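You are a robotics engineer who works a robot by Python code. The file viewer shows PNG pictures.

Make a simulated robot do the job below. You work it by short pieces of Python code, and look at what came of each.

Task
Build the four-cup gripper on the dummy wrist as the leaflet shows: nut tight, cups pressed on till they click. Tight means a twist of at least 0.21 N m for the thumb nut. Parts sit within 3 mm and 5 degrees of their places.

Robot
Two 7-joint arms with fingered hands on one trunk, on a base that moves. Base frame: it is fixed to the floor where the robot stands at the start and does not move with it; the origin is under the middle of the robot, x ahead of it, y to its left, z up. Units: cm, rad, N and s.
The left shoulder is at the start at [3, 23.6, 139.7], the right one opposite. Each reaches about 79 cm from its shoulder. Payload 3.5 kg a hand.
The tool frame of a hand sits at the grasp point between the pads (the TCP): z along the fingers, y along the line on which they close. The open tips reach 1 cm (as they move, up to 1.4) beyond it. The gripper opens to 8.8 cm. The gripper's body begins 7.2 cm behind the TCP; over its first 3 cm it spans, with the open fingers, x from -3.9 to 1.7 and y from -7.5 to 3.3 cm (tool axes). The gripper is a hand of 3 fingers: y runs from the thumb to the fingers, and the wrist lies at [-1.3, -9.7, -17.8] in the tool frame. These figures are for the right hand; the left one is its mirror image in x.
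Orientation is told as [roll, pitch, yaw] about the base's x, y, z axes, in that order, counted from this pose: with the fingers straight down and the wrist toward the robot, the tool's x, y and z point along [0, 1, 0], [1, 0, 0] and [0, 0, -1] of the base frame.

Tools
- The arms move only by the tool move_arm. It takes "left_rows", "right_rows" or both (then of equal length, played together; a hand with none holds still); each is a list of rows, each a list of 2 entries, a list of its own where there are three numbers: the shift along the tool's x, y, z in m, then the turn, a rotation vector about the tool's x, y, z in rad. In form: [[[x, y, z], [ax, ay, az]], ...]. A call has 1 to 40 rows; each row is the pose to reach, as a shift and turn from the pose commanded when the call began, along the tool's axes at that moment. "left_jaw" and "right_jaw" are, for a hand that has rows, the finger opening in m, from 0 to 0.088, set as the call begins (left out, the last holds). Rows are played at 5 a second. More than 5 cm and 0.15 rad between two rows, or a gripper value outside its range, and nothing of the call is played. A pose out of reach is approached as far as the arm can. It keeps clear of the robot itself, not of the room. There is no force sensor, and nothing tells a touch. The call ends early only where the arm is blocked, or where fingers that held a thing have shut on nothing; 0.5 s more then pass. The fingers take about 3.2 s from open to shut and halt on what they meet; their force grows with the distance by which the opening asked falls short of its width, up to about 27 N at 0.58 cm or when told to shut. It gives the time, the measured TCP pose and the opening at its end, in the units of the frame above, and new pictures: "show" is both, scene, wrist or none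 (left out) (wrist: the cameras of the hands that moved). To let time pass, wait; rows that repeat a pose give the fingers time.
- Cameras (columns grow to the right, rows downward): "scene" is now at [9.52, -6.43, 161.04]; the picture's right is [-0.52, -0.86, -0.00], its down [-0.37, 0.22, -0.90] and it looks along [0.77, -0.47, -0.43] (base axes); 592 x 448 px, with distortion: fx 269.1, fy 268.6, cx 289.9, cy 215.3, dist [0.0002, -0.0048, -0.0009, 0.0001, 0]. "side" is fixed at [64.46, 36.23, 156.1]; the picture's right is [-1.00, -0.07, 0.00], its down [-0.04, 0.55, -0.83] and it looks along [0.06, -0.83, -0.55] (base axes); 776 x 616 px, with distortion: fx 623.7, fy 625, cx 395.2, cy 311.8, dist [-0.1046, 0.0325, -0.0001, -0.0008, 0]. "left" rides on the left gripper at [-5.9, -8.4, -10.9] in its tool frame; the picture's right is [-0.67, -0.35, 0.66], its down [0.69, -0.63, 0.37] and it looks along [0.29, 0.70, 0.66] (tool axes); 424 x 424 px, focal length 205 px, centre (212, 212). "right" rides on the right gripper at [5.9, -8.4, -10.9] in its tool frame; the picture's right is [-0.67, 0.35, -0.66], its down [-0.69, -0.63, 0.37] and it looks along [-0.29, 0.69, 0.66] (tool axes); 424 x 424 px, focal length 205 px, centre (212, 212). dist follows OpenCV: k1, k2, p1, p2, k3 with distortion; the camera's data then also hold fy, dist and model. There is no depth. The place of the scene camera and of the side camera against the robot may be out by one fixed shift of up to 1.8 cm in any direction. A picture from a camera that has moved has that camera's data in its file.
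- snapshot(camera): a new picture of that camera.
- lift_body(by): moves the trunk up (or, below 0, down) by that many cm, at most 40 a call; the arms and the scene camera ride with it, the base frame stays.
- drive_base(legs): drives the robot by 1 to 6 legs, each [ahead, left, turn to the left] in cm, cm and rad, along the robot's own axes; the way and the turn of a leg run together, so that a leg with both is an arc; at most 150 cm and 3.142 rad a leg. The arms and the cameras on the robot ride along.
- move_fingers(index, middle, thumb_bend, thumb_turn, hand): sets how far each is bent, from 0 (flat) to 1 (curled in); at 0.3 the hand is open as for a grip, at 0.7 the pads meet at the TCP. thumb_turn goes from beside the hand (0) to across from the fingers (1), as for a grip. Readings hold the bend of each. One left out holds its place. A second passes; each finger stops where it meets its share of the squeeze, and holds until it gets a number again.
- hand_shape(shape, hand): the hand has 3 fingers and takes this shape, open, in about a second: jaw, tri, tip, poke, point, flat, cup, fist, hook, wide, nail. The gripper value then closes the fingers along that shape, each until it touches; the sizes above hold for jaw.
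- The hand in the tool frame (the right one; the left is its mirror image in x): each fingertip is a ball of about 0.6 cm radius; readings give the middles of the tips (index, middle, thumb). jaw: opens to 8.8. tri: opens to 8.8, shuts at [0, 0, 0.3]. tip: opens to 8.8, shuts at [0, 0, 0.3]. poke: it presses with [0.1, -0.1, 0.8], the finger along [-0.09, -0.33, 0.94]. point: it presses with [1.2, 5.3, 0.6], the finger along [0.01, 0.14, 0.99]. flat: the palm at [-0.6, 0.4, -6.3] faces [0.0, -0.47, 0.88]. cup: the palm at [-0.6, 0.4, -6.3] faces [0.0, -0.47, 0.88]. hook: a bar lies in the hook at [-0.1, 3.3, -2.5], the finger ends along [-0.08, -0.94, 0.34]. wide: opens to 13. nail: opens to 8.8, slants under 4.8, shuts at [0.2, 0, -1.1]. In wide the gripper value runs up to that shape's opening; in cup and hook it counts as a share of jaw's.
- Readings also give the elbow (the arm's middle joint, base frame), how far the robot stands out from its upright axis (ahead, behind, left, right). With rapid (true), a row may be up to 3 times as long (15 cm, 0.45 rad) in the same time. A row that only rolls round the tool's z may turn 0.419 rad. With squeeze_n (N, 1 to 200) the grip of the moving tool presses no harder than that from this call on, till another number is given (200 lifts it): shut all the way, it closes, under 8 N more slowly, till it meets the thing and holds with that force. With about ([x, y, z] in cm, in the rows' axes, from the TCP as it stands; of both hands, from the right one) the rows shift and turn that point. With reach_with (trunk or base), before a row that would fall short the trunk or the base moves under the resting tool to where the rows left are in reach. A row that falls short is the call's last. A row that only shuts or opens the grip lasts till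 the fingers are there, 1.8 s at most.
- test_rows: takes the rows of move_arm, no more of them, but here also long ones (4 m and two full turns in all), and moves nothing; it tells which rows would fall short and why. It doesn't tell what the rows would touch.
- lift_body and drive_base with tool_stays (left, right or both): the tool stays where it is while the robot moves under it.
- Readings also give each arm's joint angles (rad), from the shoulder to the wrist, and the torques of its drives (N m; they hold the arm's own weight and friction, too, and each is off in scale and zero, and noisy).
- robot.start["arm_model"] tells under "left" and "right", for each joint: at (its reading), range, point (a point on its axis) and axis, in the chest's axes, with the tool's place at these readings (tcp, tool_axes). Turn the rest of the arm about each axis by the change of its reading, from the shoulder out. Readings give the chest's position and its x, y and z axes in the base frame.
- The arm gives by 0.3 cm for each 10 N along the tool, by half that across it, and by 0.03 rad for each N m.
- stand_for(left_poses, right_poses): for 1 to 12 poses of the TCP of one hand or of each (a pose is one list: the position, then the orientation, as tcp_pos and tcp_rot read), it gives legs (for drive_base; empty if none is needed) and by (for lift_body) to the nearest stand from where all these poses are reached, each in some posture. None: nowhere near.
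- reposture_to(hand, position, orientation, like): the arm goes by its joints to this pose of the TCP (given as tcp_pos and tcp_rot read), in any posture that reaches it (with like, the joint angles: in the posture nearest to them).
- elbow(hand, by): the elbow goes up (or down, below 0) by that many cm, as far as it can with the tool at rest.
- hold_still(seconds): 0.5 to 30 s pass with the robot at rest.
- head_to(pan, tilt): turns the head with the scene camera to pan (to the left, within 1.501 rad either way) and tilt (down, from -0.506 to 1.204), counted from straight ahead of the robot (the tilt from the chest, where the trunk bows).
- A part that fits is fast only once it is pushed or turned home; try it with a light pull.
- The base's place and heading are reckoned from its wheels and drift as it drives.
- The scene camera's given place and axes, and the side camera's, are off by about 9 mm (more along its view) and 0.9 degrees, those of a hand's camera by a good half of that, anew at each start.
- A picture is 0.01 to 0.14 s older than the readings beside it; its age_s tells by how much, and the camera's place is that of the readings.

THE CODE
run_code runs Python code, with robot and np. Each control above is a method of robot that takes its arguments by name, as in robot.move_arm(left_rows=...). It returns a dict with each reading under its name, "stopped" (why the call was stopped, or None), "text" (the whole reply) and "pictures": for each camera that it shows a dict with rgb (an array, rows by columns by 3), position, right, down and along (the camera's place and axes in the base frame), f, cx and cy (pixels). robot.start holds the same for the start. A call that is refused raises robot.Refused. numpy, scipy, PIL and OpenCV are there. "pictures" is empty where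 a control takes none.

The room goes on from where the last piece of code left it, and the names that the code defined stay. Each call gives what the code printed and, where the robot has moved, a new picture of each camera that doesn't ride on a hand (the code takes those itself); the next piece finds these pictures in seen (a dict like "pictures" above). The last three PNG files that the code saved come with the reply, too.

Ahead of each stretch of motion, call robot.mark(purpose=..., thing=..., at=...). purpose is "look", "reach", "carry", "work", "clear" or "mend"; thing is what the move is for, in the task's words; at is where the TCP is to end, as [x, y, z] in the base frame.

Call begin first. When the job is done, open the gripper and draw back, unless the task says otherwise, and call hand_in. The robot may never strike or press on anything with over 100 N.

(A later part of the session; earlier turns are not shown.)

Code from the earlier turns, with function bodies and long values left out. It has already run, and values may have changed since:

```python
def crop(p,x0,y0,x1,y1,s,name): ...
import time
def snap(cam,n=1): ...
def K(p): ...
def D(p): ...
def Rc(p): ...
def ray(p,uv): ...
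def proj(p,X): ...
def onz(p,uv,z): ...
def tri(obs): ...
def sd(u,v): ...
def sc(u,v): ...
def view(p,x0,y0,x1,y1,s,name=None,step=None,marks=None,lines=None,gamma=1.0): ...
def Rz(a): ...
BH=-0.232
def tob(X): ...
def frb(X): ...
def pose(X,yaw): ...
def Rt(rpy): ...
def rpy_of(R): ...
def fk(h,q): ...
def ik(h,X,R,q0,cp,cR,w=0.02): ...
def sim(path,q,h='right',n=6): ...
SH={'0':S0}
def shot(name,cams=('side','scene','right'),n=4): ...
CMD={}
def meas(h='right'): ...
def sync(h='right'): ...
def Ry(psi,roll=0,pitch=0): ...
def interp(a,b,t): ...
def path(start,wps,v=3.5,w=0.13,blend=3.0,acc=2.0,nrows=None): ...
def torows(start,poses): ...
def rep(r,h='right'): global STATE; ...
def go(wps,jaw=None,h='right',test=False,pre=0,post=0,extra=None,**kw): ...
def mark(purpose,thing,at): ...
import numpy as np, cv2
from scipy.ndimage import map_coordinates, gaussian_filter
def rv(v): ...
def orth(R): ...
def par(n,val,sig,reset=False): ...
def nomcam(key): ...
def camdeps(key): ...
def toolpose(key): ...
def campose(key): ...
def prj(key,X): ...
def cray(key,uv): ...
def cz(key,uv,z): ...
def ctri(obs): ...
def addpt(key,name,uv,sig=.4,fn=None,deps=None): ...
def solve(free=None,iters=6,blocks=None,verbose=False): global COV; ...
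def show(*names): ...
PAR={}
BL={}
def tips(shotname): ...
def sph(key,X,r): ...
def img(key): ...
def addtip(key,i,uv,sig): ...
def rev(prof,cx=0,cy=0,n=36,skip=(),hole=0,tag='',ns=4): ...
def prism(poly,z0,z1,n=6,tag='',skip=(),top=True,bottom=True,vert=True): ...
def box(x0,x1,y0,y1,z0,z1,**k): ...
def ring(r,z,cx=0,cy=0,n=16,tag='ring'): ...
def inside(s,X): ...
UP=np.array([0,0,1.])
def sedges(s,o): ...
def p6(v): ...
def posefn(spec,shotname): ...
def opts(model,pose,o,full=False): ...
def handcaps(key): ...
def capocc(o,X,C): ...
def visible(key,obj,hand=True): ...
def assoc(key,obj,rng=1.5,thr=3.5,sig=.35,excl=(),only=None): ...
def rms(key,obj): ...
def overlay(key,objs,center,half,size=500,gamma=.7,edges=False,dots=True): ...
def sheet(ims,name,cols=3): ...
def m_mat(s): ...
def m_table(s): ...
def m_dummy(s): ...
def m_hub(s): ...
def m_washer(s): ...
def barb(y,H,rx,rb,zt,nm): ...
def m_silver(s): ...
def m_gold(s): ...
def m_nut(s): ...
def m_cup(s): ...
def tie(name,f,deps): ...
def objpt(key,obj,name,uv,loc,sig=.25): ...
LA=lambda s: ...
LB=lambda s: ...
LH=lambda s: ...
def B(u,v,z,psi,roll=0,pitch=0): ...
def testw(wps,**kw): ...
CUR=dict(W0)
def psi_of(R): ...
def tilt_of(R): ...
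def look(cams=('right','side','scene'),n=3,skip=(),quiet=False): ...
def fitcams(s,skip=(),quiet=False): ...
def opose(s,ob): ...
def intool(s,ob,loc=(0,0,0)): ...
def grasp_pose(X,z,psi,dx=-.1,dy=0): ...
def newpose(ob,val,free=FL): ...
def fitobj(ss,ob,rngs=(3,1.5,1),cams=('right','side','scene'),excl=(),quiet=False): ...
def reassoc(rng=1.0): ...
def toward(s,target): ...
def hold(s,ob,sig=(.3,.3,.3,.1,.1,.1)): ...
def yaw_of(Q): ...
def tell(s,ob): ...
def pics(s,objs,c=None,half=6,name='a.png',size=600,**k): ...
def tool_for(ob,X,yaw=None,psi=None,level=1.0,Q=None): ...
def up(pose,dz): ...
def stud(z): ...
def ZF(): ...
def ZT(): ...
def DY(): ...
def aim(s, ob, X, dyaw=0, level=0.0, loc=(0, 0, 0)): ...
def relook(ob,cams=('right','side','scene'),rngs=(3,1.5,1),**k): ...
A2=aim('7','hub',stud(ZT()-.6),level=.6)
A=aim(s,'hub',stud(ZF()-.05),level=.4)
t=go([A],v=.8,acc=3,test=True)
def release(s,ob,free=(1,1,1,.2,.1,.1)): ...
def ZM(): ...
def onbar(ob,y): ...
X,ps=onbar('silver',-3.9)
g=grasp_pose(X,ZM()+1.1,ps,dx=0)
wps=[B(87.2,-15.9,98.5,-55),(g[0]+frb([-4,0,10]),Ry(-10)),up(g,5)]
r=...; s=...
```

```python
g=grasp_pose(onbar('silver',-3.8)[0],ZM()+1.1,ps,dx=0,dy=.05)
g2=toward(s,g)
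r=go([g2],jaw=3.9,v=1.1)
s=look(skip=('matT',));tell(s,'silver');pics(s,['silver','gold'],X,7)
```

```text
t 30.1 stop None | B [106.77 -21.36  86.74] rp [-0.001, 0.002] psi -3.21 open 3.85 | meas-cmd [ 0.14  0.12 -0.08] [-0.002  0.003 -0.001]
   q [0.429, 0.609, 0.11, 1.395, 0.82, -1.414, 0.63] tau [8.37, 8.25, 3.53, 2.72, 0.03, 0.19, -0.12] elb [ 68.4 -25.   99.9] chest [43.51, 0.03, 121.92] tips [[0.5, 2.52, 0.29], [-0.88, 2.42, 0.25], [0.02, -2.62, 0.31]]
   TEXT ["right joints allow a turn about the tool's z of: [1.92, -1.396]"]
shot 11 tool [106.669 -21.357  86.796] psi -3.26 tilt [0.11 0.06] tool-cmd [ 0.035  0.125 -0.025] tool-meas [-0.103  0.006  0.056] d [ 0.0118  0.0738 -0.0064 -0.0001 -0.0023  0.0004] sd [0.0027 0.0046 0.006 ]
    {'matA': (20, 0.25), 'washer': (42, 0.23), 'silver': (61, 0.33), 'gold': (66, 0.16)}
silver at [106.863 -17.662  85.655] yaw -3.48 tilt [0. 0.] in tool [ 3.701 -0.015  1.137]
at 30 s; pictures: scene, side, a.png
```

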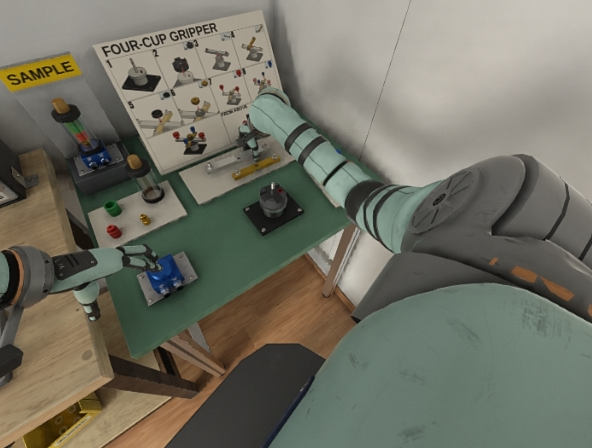

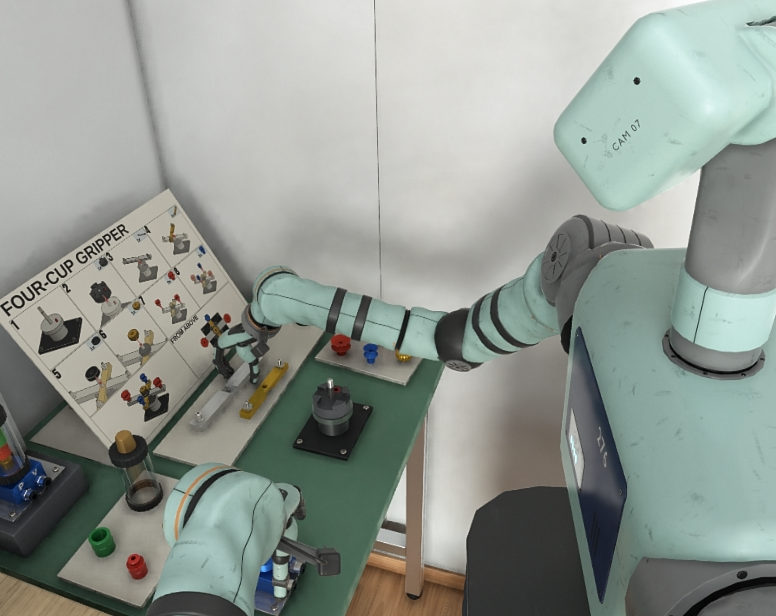

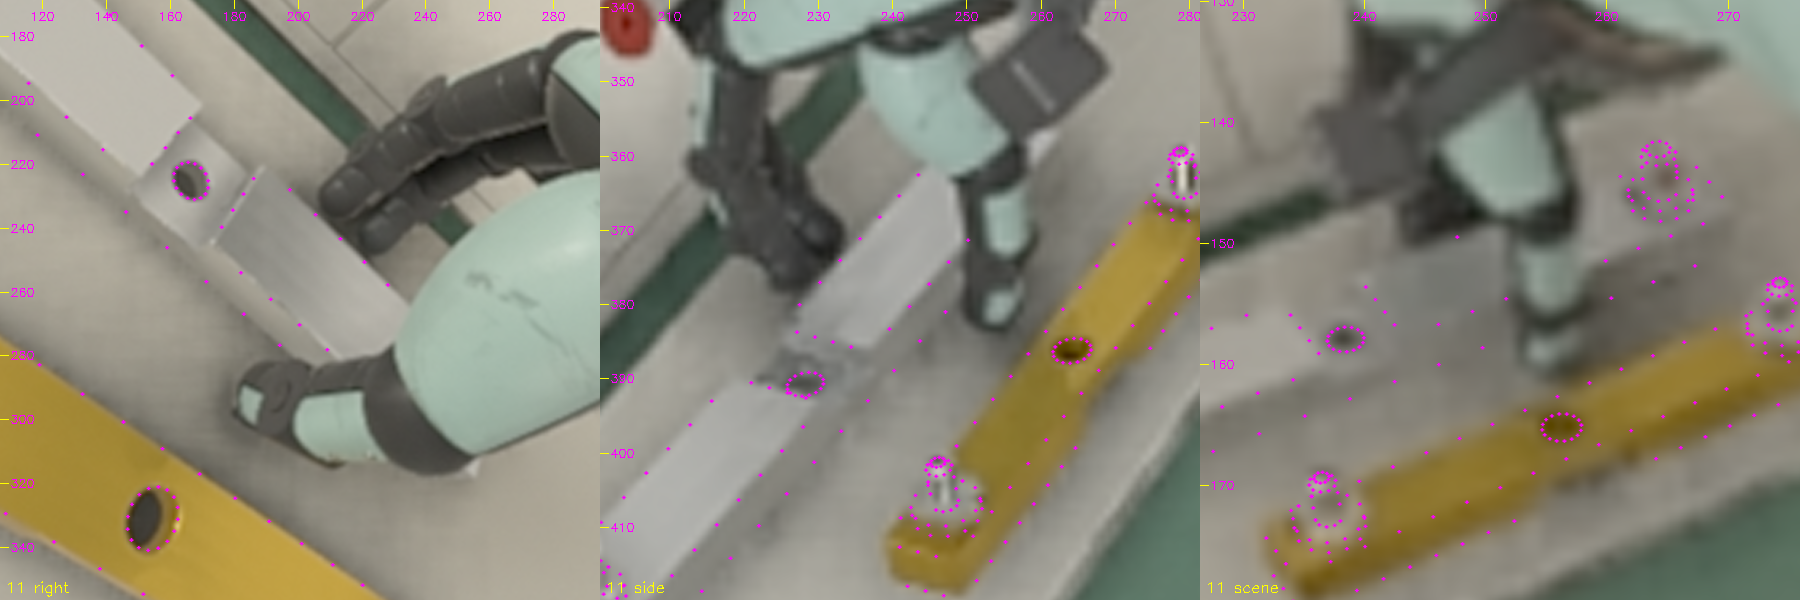

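```python
r=go([],jaw=0,pre=1,extra=dict(squeeze_n=22))
s=relook('silver',skip=('silver',));pics(s,['silver'],X,8)
```

```text
t 31.9 stop None | B [106.73 -21.34  86.72] rp [-0.001, 0.0] psi -3.21 open 1.75 | meas-cmd [ 0.09  0.14 -0.1 ] [-0.003  0.001 -0.001]
   q [0.428, 0.607, 0.11, 1.398, 0.82, -1.414, 0.632] tau [9.26, 7.65, 3.0, 2.75, 0.14, 0.17, -0.08] elb [ 68.5 -25.  100.1] chest [43.49, 0.03, 121.91] tips [[0.43, 1.37, 0.32], [-0.87, 1.45, 0.26], [0.03, -1.6, 0.24]]
   TEXT ["right joints allow a turn about the tool's z of: [1.92, -1.396]"]
shot 12 tool [106.622 -21.347  86.786] psi -3.25 tilt [0.05 0.01] tool-cmd [-0.012  0.135 -0.036] tool-meas [-0.104 -0.004  0.066] d [ 0.0144  0.0546  0.0077  0.0007 -0.0027  0.0003] sd [0.0028 0.0061 0.0079]
    {'matA': (20, 0.07), 'washer': (42, 0.27), 'gold': (67, 0.17)}
h_silver_99 [ 0.0796  3.7347 -1.1516 -0.0237  0.0018  0.0152] +- [0.026 0.007 0.033 0.004 0.005 0.006]
    [('12', 'right', (58, 0.19)), ('12', 'side', (58, 0.14)), ('12', 'scene', (59, 0.18))]
silver at [106.913 -17.623  85.633] yaw -4.61 tilt [ 0.91 -0.14] in tool [3.735 0.08  1.152]
stud [ 86.947 -15.893  95.14 ] flange 89.754
at 32 s; pictures: scene, side, a.png
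```

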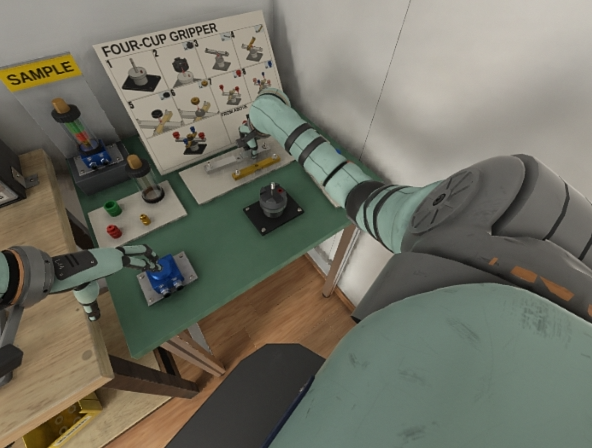

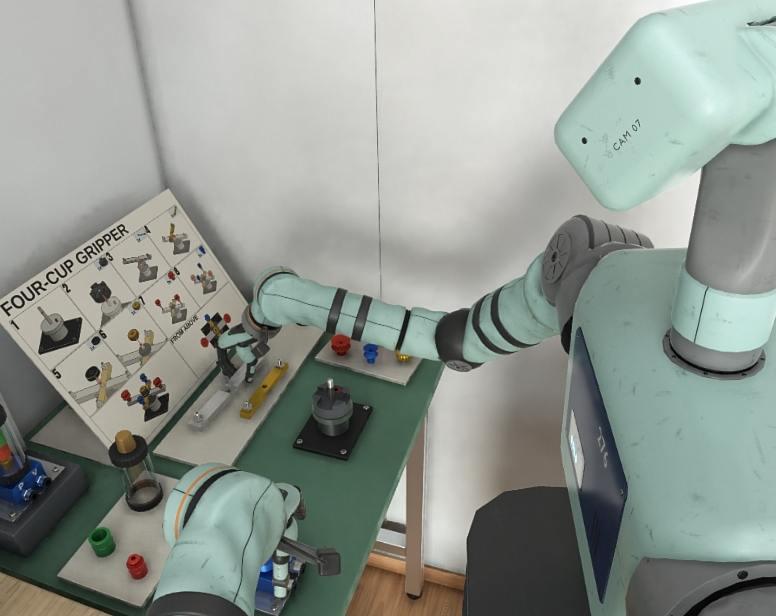

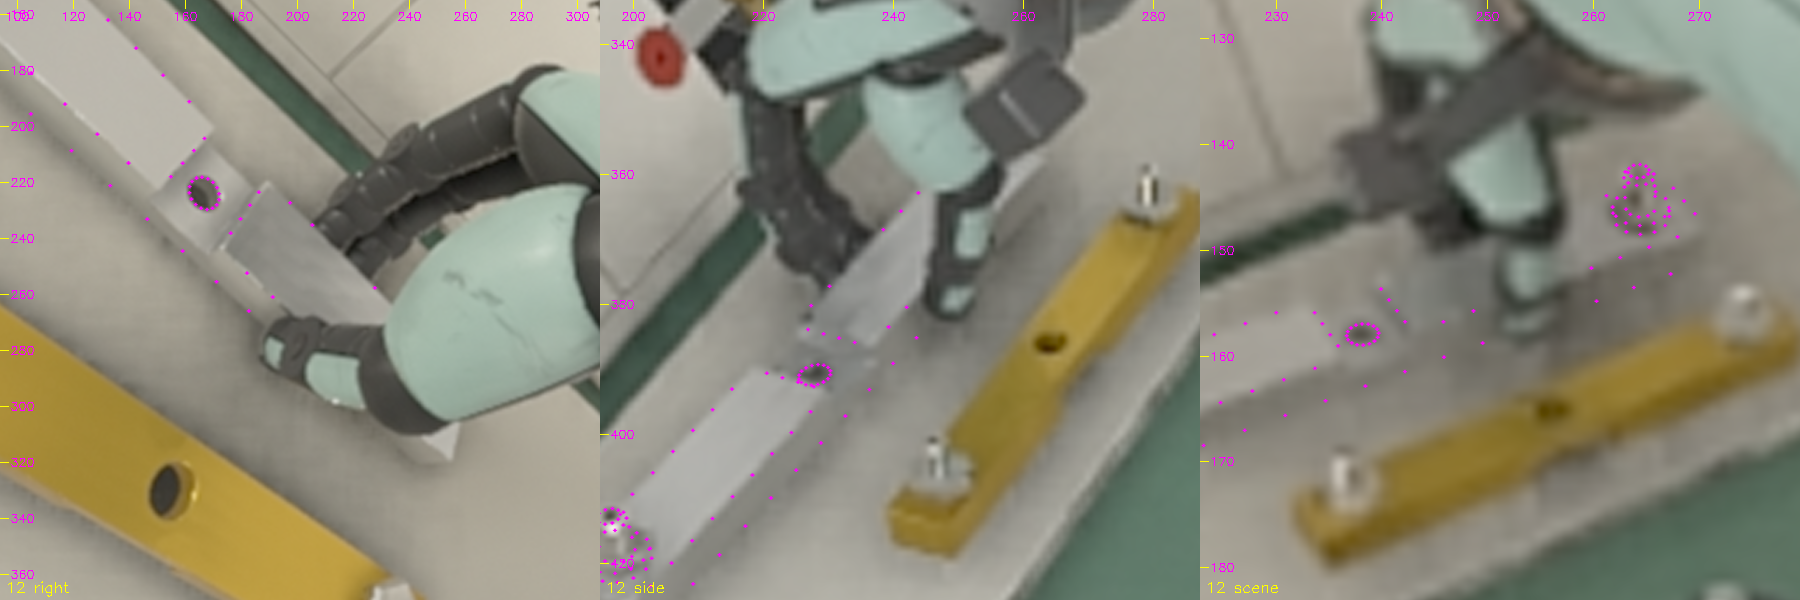

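```python
def ZH(): return ZF()+PAR['s_hub'][1]
def HY(): return np.degrees(PAR[CUR['hub'][1]][3])+90
mark('carry','silver bar',tool_for('silver',stud(ZH()),yaw=HY(),level=0)[0])
r=go([up(CMD['right'],3.5)],v=1.0)
s=relook('silver',rngs=(8,5,3,1.5,1));pics(s,['silver'],None,11)
```

```text
t 33.6 stop None | B [106.51 -21.43  90.16] rp [0.003, -0.003] psi -3.15 open 1.74 | meas-cmd [-0.12  0.05 -0.16] [-0.    -0.003 -0.   ]
   q [0.447, 0.632, 0.138, 1.466, 0.881, -1.531, 0.681] tau [9.86, 8.19, 4.14, 3.68, 0.14, 0.47, -0.06] elb [ 68.9 -25.6 100.9] chest [43.54, -0.0, 121.91] tips [[0.38, 1.33, 0.36], [-0.87, 1.45, 0.26], [0.03, -1.6, 0.24]]
   TEXT ["right joints allow a turn about the tool's z of: [1.92, -1.396]"]
shot 13 tool [106.664 -21.421  90.18 ] psi -3.26 tilt [-0.12  0.01] tool-cmd [ 0.03   0.061 -0.141] tool-meas [0.152 0.014 0.02 ] d [ 0.0199  0.1038 -0.0578 -0.0037  0.0004 -0.0014] sd [0.0058 0.0072 0.0139]
    {'matA': (16, 0.13), 'washer': (48, 0.16), 'gold': (68, 0.16)}
h_silver_102 [ 0.1216  3.7093 -1.4583  0.014   0.0034 -0.0235] +- [0.027 0.01  0.037 0.004 0.006 0.009]
    [('13', 'right', (48, 0.21)), ('13', 'side', (50, 0.5)), ('13', 'scene', (57, 0.37))]
silver at [106.999 -17.724  88.722] yaw -2.46 tilt [-1.48 -0.11] in tool [3.709 0.122 1.458]
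stud [ 86.947 -15.893  95.14 ] flange 89.754
at 34 s; pictures: scene, side, a.png
```

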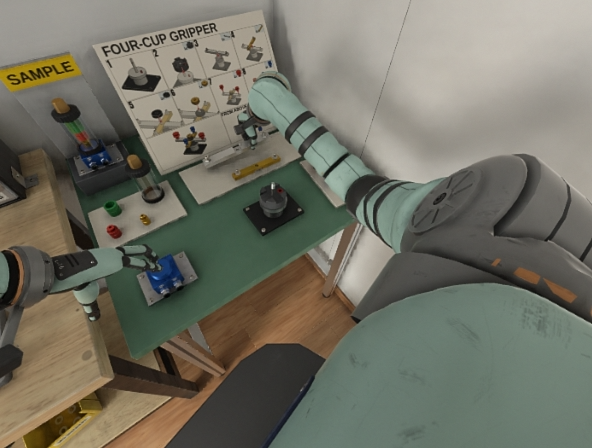

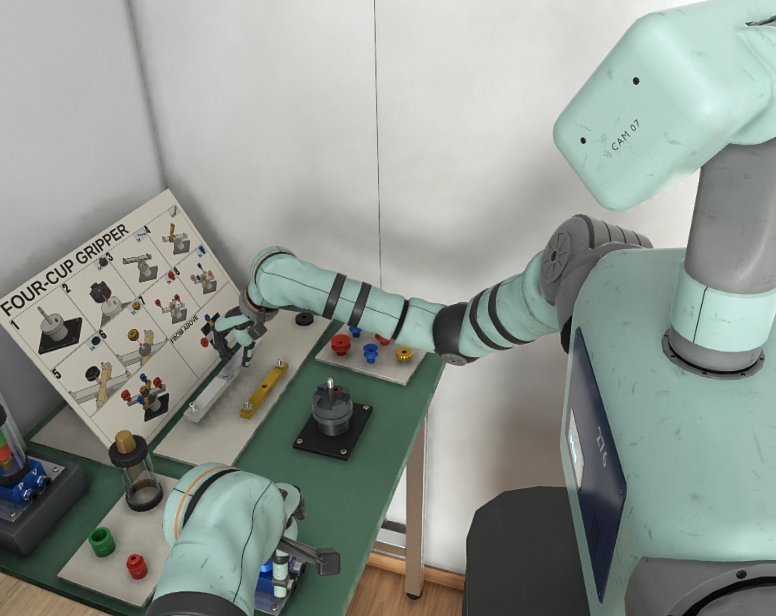

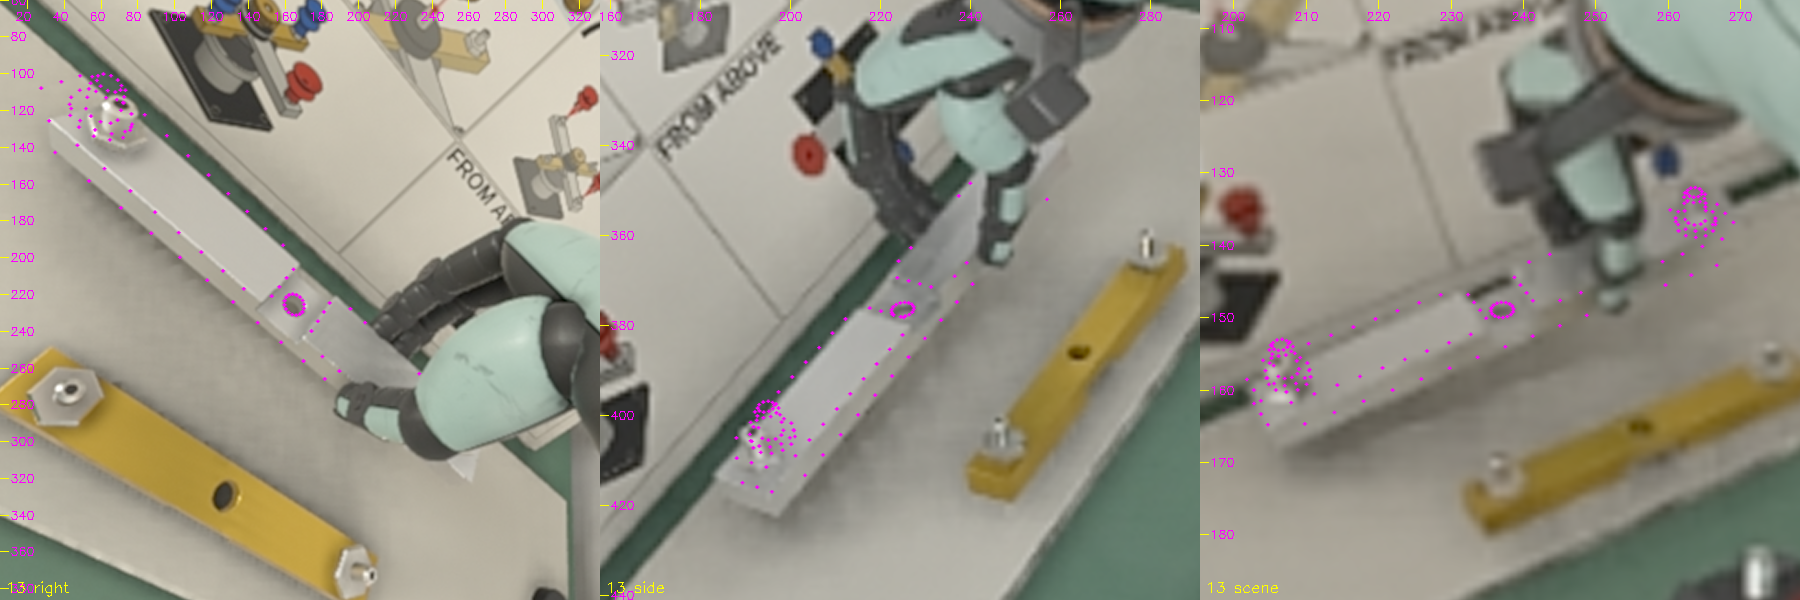

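```python
def blob(key,uv,rad,s1=None):
    a=np.asarray(img(key)['rgb'],float)@[.299,.587,.114];s1=s1 or 1.0
    x0,y0=int(uv[0])-25,int(uv[1])-25;P=cv2.warpAffine(a.astype(np.float32),np.float32([[5,0,-x0*5],[0,5,-y0*5]]),(250,250),flags=cv2.INTER_CUBIC,borderMode=cv2.BORDER_REPLICATE)
    d=gaussian_filter(P,s1*5)-gaussian_filter(P,s1*5*1.7);yy,xx=np.mgrid[:250,:250]/5
    d[np.hypot(xx+x0-uv[0],yy+y0-uv[1])>rad]=1e9;j=np.unravel_index(d.argmin(),d.shape)
    return np.array([x0+j[1]/5,y0+j[0]/5]),d.min()
def barbs(s,ob,which=(('right','A'),('side','A')),rad=3):
    for c_,w in which:
        key=(s,c_);q,Q=opose(s,ob);lc={'A':LA,'B':LB}[w];X=q+Q@lc(PAR['s_'+ob]);uv=prj(key,X)[0]
        b,d=blob(key,uv,rad if c_=='right' else 1.5,1.8 if c_=='right' else .7);print('barb',c_,w,b,(b-uv).round(2),round(float(d),1));objpt(key,ob,w,b,lc,.3)
b,_=blob((s,'right'),(70.5,116),3,1.8);objpt((s,'right'),'silver','A',b,LA,.05)
b2,_=blob((s,'side'),(191.5,403.5),2,.7);objpt((s,'side'),'silver','A',b2,LA,.1);print(b,b2)
for c_ in('right','side','scene'): assoc((s,c_),'silver',1,only=('hole',))
n=CUR['silver'][1][1];solve(free=[n],blocks=lambda k:k[0][0]==s)
fitobj(s,'silver',(3,2,1));barbs(s,'silver');fitobj(s,'silver',(1.5,1));tell(s,'silver');pics(s,['silver'],None,11)
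```

```text
[ 70.2 116.8] [191.6 403.6]
h_silver_102 [ 0.3027  3.5359 -1.7524 -0.0591 -0.127  -0.0253] +- [0.017 0.004 0.023 0.003 0.003 0.004]
    [('13', 'right', (58, 0.26)), ('13', 'side', (63, 0.16)), ('13', 'scene', (66, 0.2))]
barb right A [ 70.2 116.8] [-0.02  0.04] -32.6
barb side A [191.6 403.6] [ 0.03 -0.03] -22.5
h_silver_102 [ 0.2627  3.5497 -1.713  -0.0631 -0.1289 -0.0053] +- [0.021 0.007 0.028 0.003 0.004 0.006]
    [('13', 'right', (58, 0.19)), ('13', 'side', (61, 0.13)), ('13', 'scene', (66, 0.18))]
silver at [107.132 -17.892  88.467] yaw -6.83 tilt [-0.    7.37] in tool [3.55  0.263 1.713]
at 34 s; pictures: a.png
```

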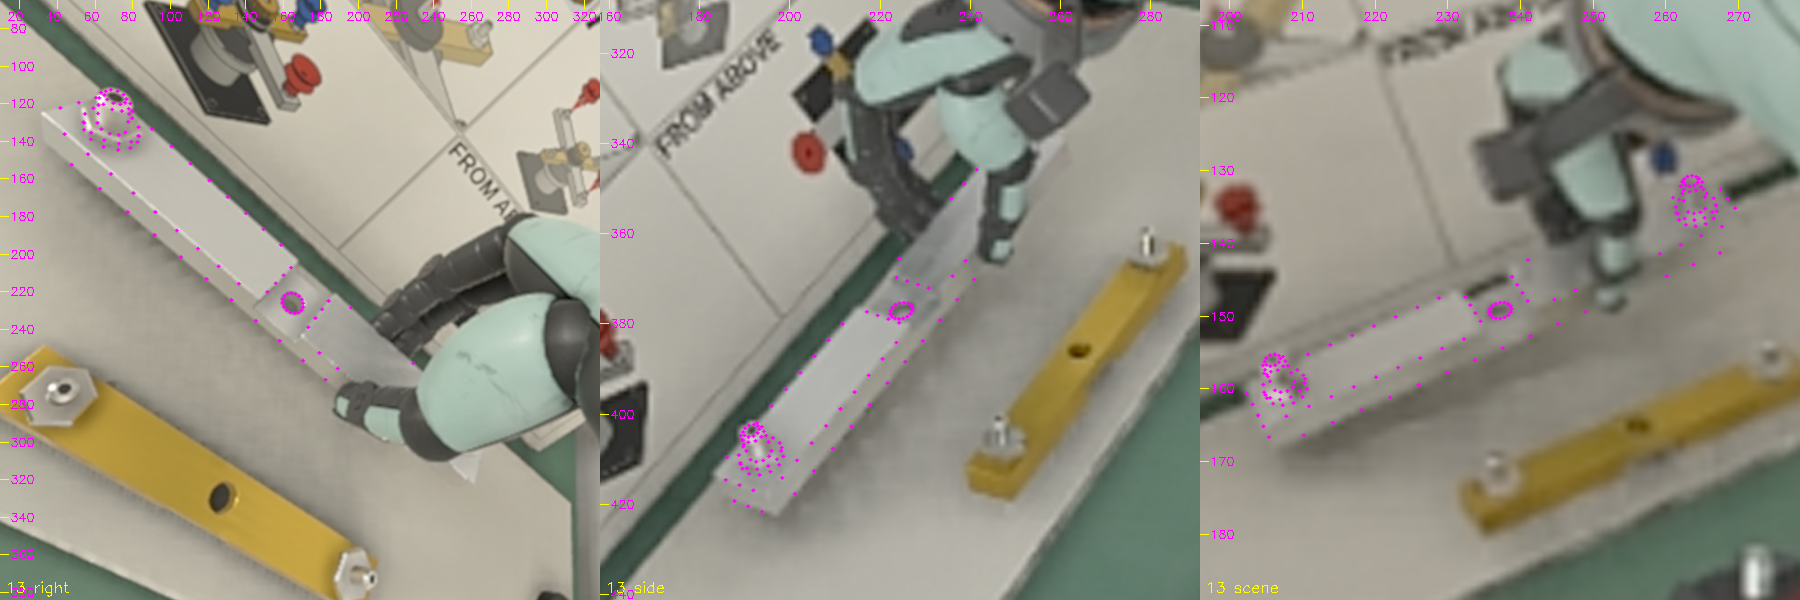

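```python
T=tool_for('silver',stud(ZT()+.8),yaw=HY(),level=1)
wps=[(CMD['right'][0]+frb([-1.5,0,8.5]),interp(CMD['right'],T,.6)[1]),up(T,2.2),T]
if 'every row' in go(wps,test=True,blend=[5,2,0],acc=3,v=2.8):
    r=go(wps,blend=[5,2,0],acc=3,v=2.8)
    s=relook('silver',('right','side','scene','left'));barbs(s,'silver',rad=8);fitobj(s,'silver',(2,1.5,1));tell(s,'silver');pics(s,['silver','hub','dummy'],stud(94),11,size=750)
```

```text
13 rows: every row is in reach
right fingertips at the last pose, as now bent (base frame): [[81.5, -39.0, 96.8], [81.3, -40.1, 96.6], [78.5, -38.7, 96.8]]
t 36.7 stop None | B [ 86.83 -19.38  97.07] rp [0.127, 0.003] psi 2.64 open 1.68 | meas-cmd [-0.05  0.26 -0.11] [-0.002 -0.002 -0.004]
   q [-0.049, 0.625, 0.419, 2.309, 1.382, -1.977, 1.011] tau [3.13, 7.61, 3.65, 2.6, 0.05, 0.34, 0.0] elb [ 54.8 -30.8  98. ] chest [43.46, 0.1, 121.91] tips [[0.55, 1.37, 0.25], [-0.99, 1.4, 0.44], [0.03, -1.6, 0.24]]
   TEXT ["right joints allow a turn about the tool's z of: [0.698, -2.443]"]
shot 14 tool [ 86.906 -19.381  97.061] psi 2.74 tilt [ 0.79 -7.47] tool-cmd [ 0.027  0.261 -0.122] tool-meas [ 0.072  0.003 -0.009] d [-0.0636  0.0791 -0.0027  0.0027  0.0025  0.0007] sd [0.0057 0.0063 0.0083]
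    {'matA': (45, 0.21), 'matB': (16, 0.17), 'matC': (41, 0.28), 'dummy': (61, 0.18), 'hub': (75, 0.28), 'washer': (4, 0.58), 'gold': (44, 0.21), 'nut': (14, 0.36), 'r1': (24, 0.11), 'r2': (72, 0.47), 'b1': (68, 0.22), 'b2': (75, 0.2)}
h_silver_106 [ 0.0116  3.5793 -1.5669 -0.0284 -0.1229  0.0099] +- [0.015 0.007 0.02  0.002 0.003 0.006]
    [('14', 'right', (57, 0.17)), ('14', 'side', (62, 0.17)), ('14', 'scene', (59, 0.29)), ('14', 'left', (45, 0.3))]
silver at [ 86.729 -15.631  95.976] yaw 1.15 tilt [ 1.02 -0.43] in tool [3.579 0.012 1.567]
stud [ 86.947 -15.893  95.14 ] flange 89.754
barb right A [ 63.4 117.4] [0.23 1.22] -39.5
barb side A [307.2 397.4] [ 0.23 -0.32] -37.7
h_silver_106 [ 0.0308  3.5658 -1.5911 -0.0265 -0.1206  0.0057] +- [0.014 0.006 0.019 0.002 0.003 0.005]
    [('14', 'right', (57, 0.16)), ('14', 'side', (61, 0.16)), ('14', 'scene', (59, 0.28))]
silver at [ 86.749 -15.641  95.95 ] yaw 1.25 tilt [ 0.79 -0.57] in tool [3.566 0.031 1.591]
at 37 s; pictures: scene, side, a.png
```

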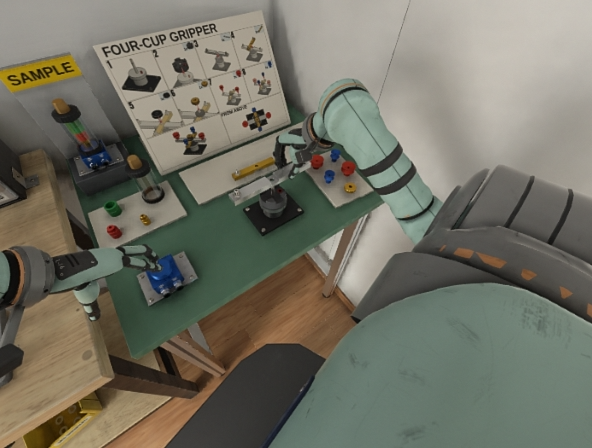

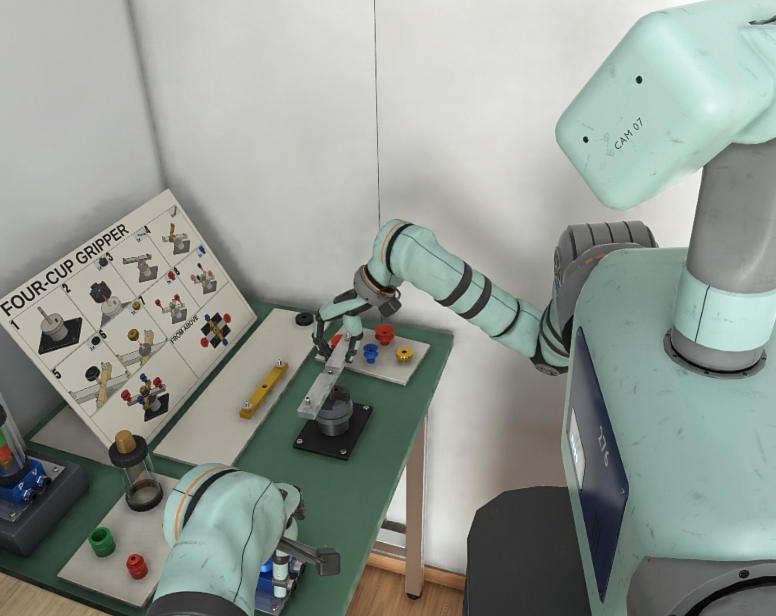

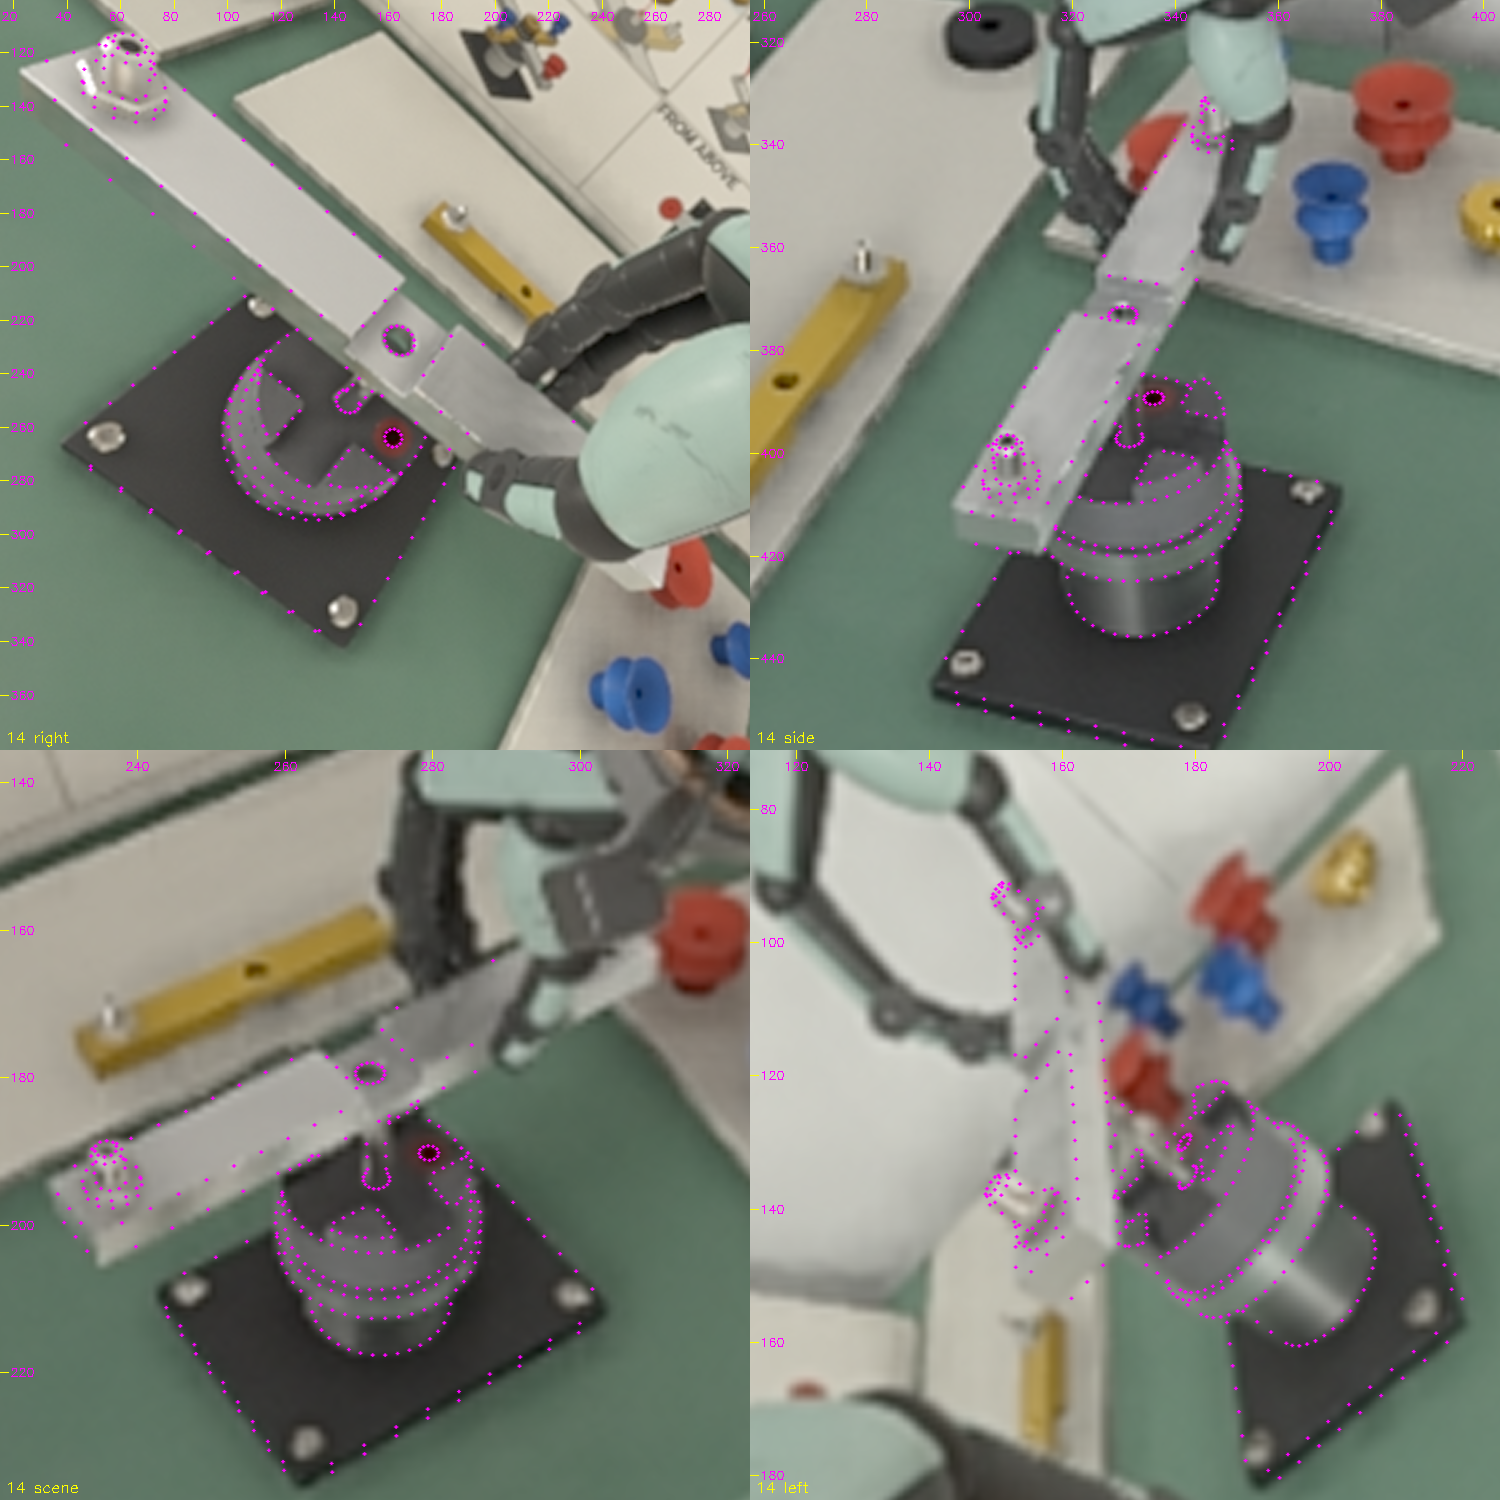

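```python
def prune(shots,cams=('scene','left')):
    for k in [k for k in BL if k[0][0] in shots and k[0][1] in cams]: BL.pop(k)
prune(('4','5','6','8','9','11','12','13'));prune(('6','8','12'),('right','side'))
for k in [k for k in BL if k[1]=='e' and k[2]=='matT' and k[0][1]=='right']: BL.pop(k)
t=time.time();solve(iters=3);reassoc();solve(iters=3);print(time.time()-t)
show('m_right','k_right','o_dummy','s_dummy','s_hub','s_silver','s_gold',CUR['hub'][1]);tell(s,'silver');print(stud(ZT()),HY(),ZM())
dy=HY()-yaw_of(opose(s,'silver')[1])
A=aim(s,'silver',stud(ZT()+.35),dy,.7);A2=up(A,-.85)
r=go([A,A2],v=.35,w=.03,blend=.1)
s=relook('silver');barbs(s,'silver',rad=8);fitobj(s,'silver',(2,1.5,1));tell(s,'silver');pics(s,['silver','hub','dummy'],stud(94),5)
```

```text
28.356382608413696
m_right [ 0.3663  0.3757 -0.017   0.0046  0.0015  0.0002] +- [0.034 0.032 0.046 0.001 0.001 0.002]
k_right [-0.002  -1.0427  0.0548 -0.0005] +- [0.001 0.213 0.156 0.   ]
o_dummy [ 86.968  -15.9102  85.0502  -0.0042   0.       0.    ] +- [0.031 0.035 0.05  0.002 0.    0.   ]
s_dummy [ 4.4763  5.9559  0.5498  2.3     3.6829  3.1804  4.7039  0.28    8.7     0.3952 10.0984  0.2316  1.9023  0.692 ] +- [0.008 0.01  0.019 0.    0.019 0.005 0.016 0.    0.    0.009 0.024 0.015 0.011 0.064]
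s_hub [2.8855 1.7778 2.4648 1.2348 0.9256 0.4023 1.9025 0.3014] +- [0.005 0.009 0.009 0.005 0.005 0.005 0.01  0.007]
s_silver [1.2118 9.5097 1.1635 0.9282 0.569  0.4308 8.2003 2.6125] +- [0.003 0.014 0.007 0.004 0.009 0.003 0.016 0.016]
s_gold [0.9025 7.0078 1.1728 1.17   0.7    0.434  5.7131 2.6419] +- [0.002 0.01  0.008 0.    0.    0.003 0.015 0.021]
o_hub_91 [ 86.9895 -15.8992  89.7661  -1.5847   0.0039   0.0004] +- [0.034 0.037 0.05  0.005 0.005 0.006]
silver at [ 86.75  -15.643  95.953] yaw 1.20 tilt [ 0.53 -0.61] in tool [3.592 0.027 1.571]
[ 86.968  -15.9102  95.1487] -0.7959698475658286 85.66799539743782
t 38.1 stop None | B [ 87.   -19.78  95.78] rp [0.119, -0.004] psi 0.92 open 1.67 | meas-cmd [ 0.05  0.12 -0.13] [-0.003 -0.003  0.001]
   q [-0.066, 0.588, 0.405, 2.304, 1.302, -1.941, 0.983] tau [3.33, 6.56, 3.54, 2.24, 0.02, 0.38, -0.04] elb [ 54.3 -30.   97.3] chest [43.45, 0.11, 121.92] tips [[0.55, 1.37, 0.25], [-0.99, 1.4, 0.44], [0.03, -1.6, 0.24]]
   TEXT ["right joints allow a turn about the tool's z of: [0.698, -5.061]"]
shot 15 tool [ 86.936 -19.717  95.905] psi 0.90 tilt [-0.  -6.9] tool-cmd [-0.014  0.184 -0.006] tool-meas [-0.062  0.06   0.125] d [-0.0022  0.0312  0.1544  0.0008  0.0009 -0.0003] sd [0.005  0.0057 0.0075]
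    {'matA': (43, 0.22), 'matB': (17, 0.08), 'matC': (32, 0.17), 'dummy': (63, 0.15), 'hub': (75, 0.27), 'gold': (45, 0.21), 'nut': (16, 0.31), 'r1': (21, 0.13), 'r2': (74, 0.29), 'b1': (68, 0.11), 'b2': (74, 0.16)}
h_silver_109 [ 0.0347  3.5963 -1.5868 -0.0333 -0.1309  0.0002] +- [0.017 0.007 0.024 0.002 0.003 0.006]
    [('15', 'right', (57, 0.12)), ('15', 'side', (65, 0.13)), ('15', 'scene', (53, 0.18))]
silver at [ 86.913 -15.956  94.762] yaw -1.00 tilt [-0.11  0.59] in tool [3.596 0.035 1.587]
stud [ 86.968 -15.91   95.149] flange 89.754
barb right A [ 63.6 118.2] [0.16 0.38] -32.3
barb side A [306.  403.2] [ 0.21 -0.03] -41.1
h_silver_109 [ 0.0443  3.5912 -1.6    -0.0323 -0.1295 -0.0013] +- [0.016 0.006 0.021 0.002 0.003 0.006]
    [('15', 'right', (57, 0.15)), ('15', 'side', (65, 0.12)), ('15', 'scene', (52, 0.17))]
silver at [ 86.923 -15.959  94.749] yaw -0.95 tilt [-0.19  0.51] in tool [3.591 0.044 1.6  ]
at 38 s; pictures: scene, side, a.png
```

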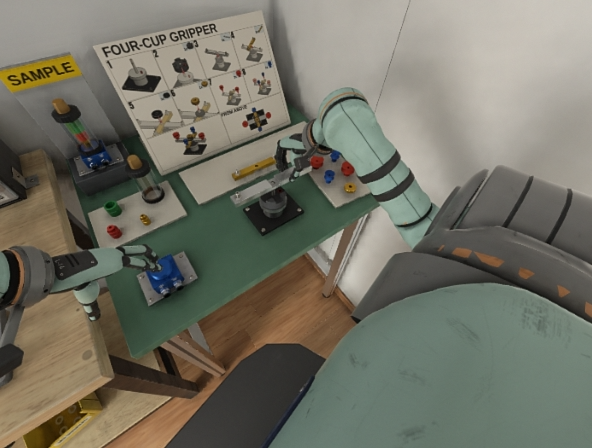

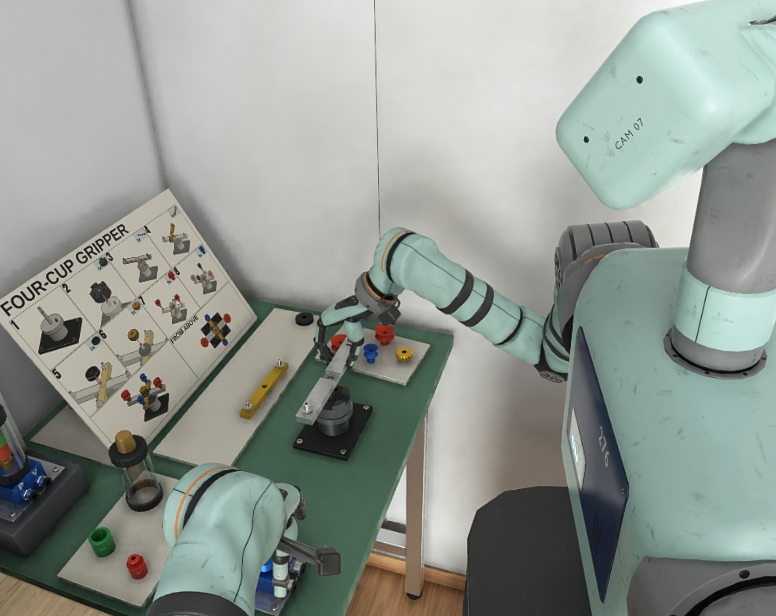

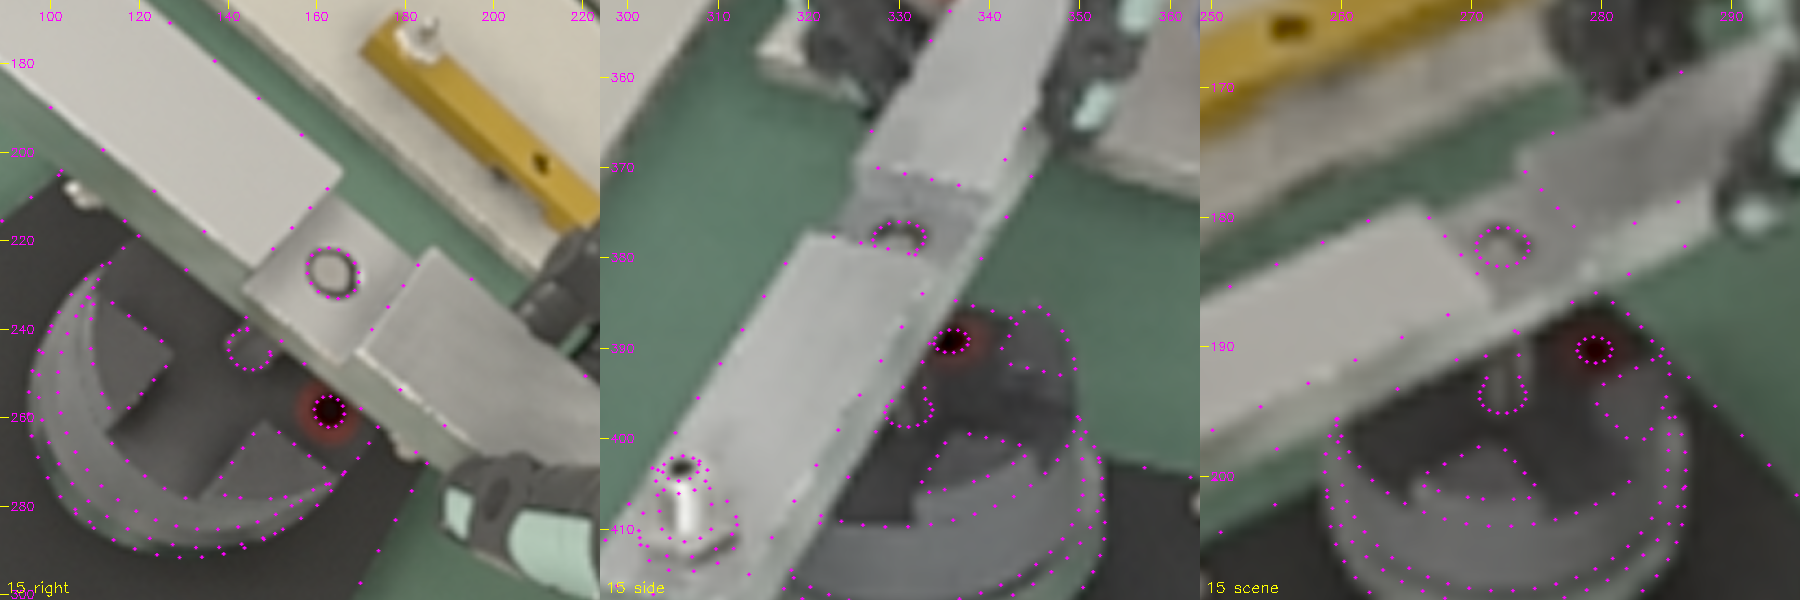

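```python
hc=(PAR[CUR['hub'][1]][:2]+PAR['o_dummy'][:2])/2
dy=HY()-yaw_of(opose(s,'silver')[1])
A=aim(s,'silver',[*hc,ZH()-.03],dy,.7)
r=go([up(A,1.2),A],v=.55,acc=3,blend=.3)
s=relook('silver');barbs(s,'silver',rad=8);fitobj(s,'silver',(2,1.5,1));tell(s,'silver');print(ZH());pics(s,['silver','hub','dummy'],stud(92),6)
```

```text
t 40.2 stop None | B [ 87.09 -19.73  92.59] rp [0.127, -0.001] psi 0.86 open 1.67 | meas-cmd [ 0.07  0.12 -0.05] [-0.001 -0.002 -0.003]
   q [-0.098, 0.504, 0.389, 2.253, 1.192, -1.838, 0.852] tau [3.42, 5.91, 3.28, 2.55, 0.0, 0.4, -0.01] elb [ 52.6 -28.2  96.3] chest [43.42, 0.17, 121.82] tips [[0.55, 1.37, 0.25], [-0.99, 1.4, 0.44], [0.03, -1.6, 0.24]]
   TEXT ["right joints allow a turn about the tool's z of: [3.316, -4.887]"]
shot 16 tool [ 86.96  -19.73   92.678] psi 0.92 tilt [ 0.24 -7.33] tool-cmd [-0.059  0.123  0.039] tool-meas [-0.131  0.005  0.088] d [-0.0148 -0.0444 -0.0112  0.0012  0.0016 -0.0017] sd [0.0041 0.0042 0.0062]
    {'matA': (44, 0.16), 'matB': (15, 0.17), 'matC': (32, 0.17), 'dummy': (72, 0.29), 'hub': (64, 0.46), 'gold': (44, 0.15), 'nut': (8, 0.46), 'r1': (34, 0.12), 'r2': (75, 0.44), 'b1': (68, 0.18), 'b2': (70, 0.16)}
h_silver_112 [ 0.0514  3.6296 -1.4811 -0.0352 -0.1     0.0015] +- [0.021 0.007 0.028 0.003 0.004 0.006]
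    [('16', 'right', (52, 0.1)), ('16', 'side', (52, 0.14)), ('16', 'scene', (46, 0.18))]
silver at [ 86.948 -15.94   91.673] yaw -1.09 tilt [ 0.24 -1.62] in tool [3.63  0.051 1.481]
stud [ 86.968 -15.91   95.149] flange 89.754
barb right A [ 65.4 113.6] [-0.08  0.21] -35.8
barb side A [307.4 417.6] [0.02 0.13] -29.1
h_silver_112 [ 0.0551  3.6292 -1.4858 -0.0351 -0.1001  0.0005] +- [0.019 0.006 0.025 0.002 0.003 0.006]
    [('16', 'right', (50, 0.12)), ('16', 'side', (51, 0.15)), ('16', 'scene', (45, 0.19))]
silver at [ 86.952 -15.94   91.669] yaw -1.08 tilt [ 0.18 -1.61] in tool [3.629 0.055 1.486]
91.53200494857712
at 40 s; pictures: scene, side, a.png
```

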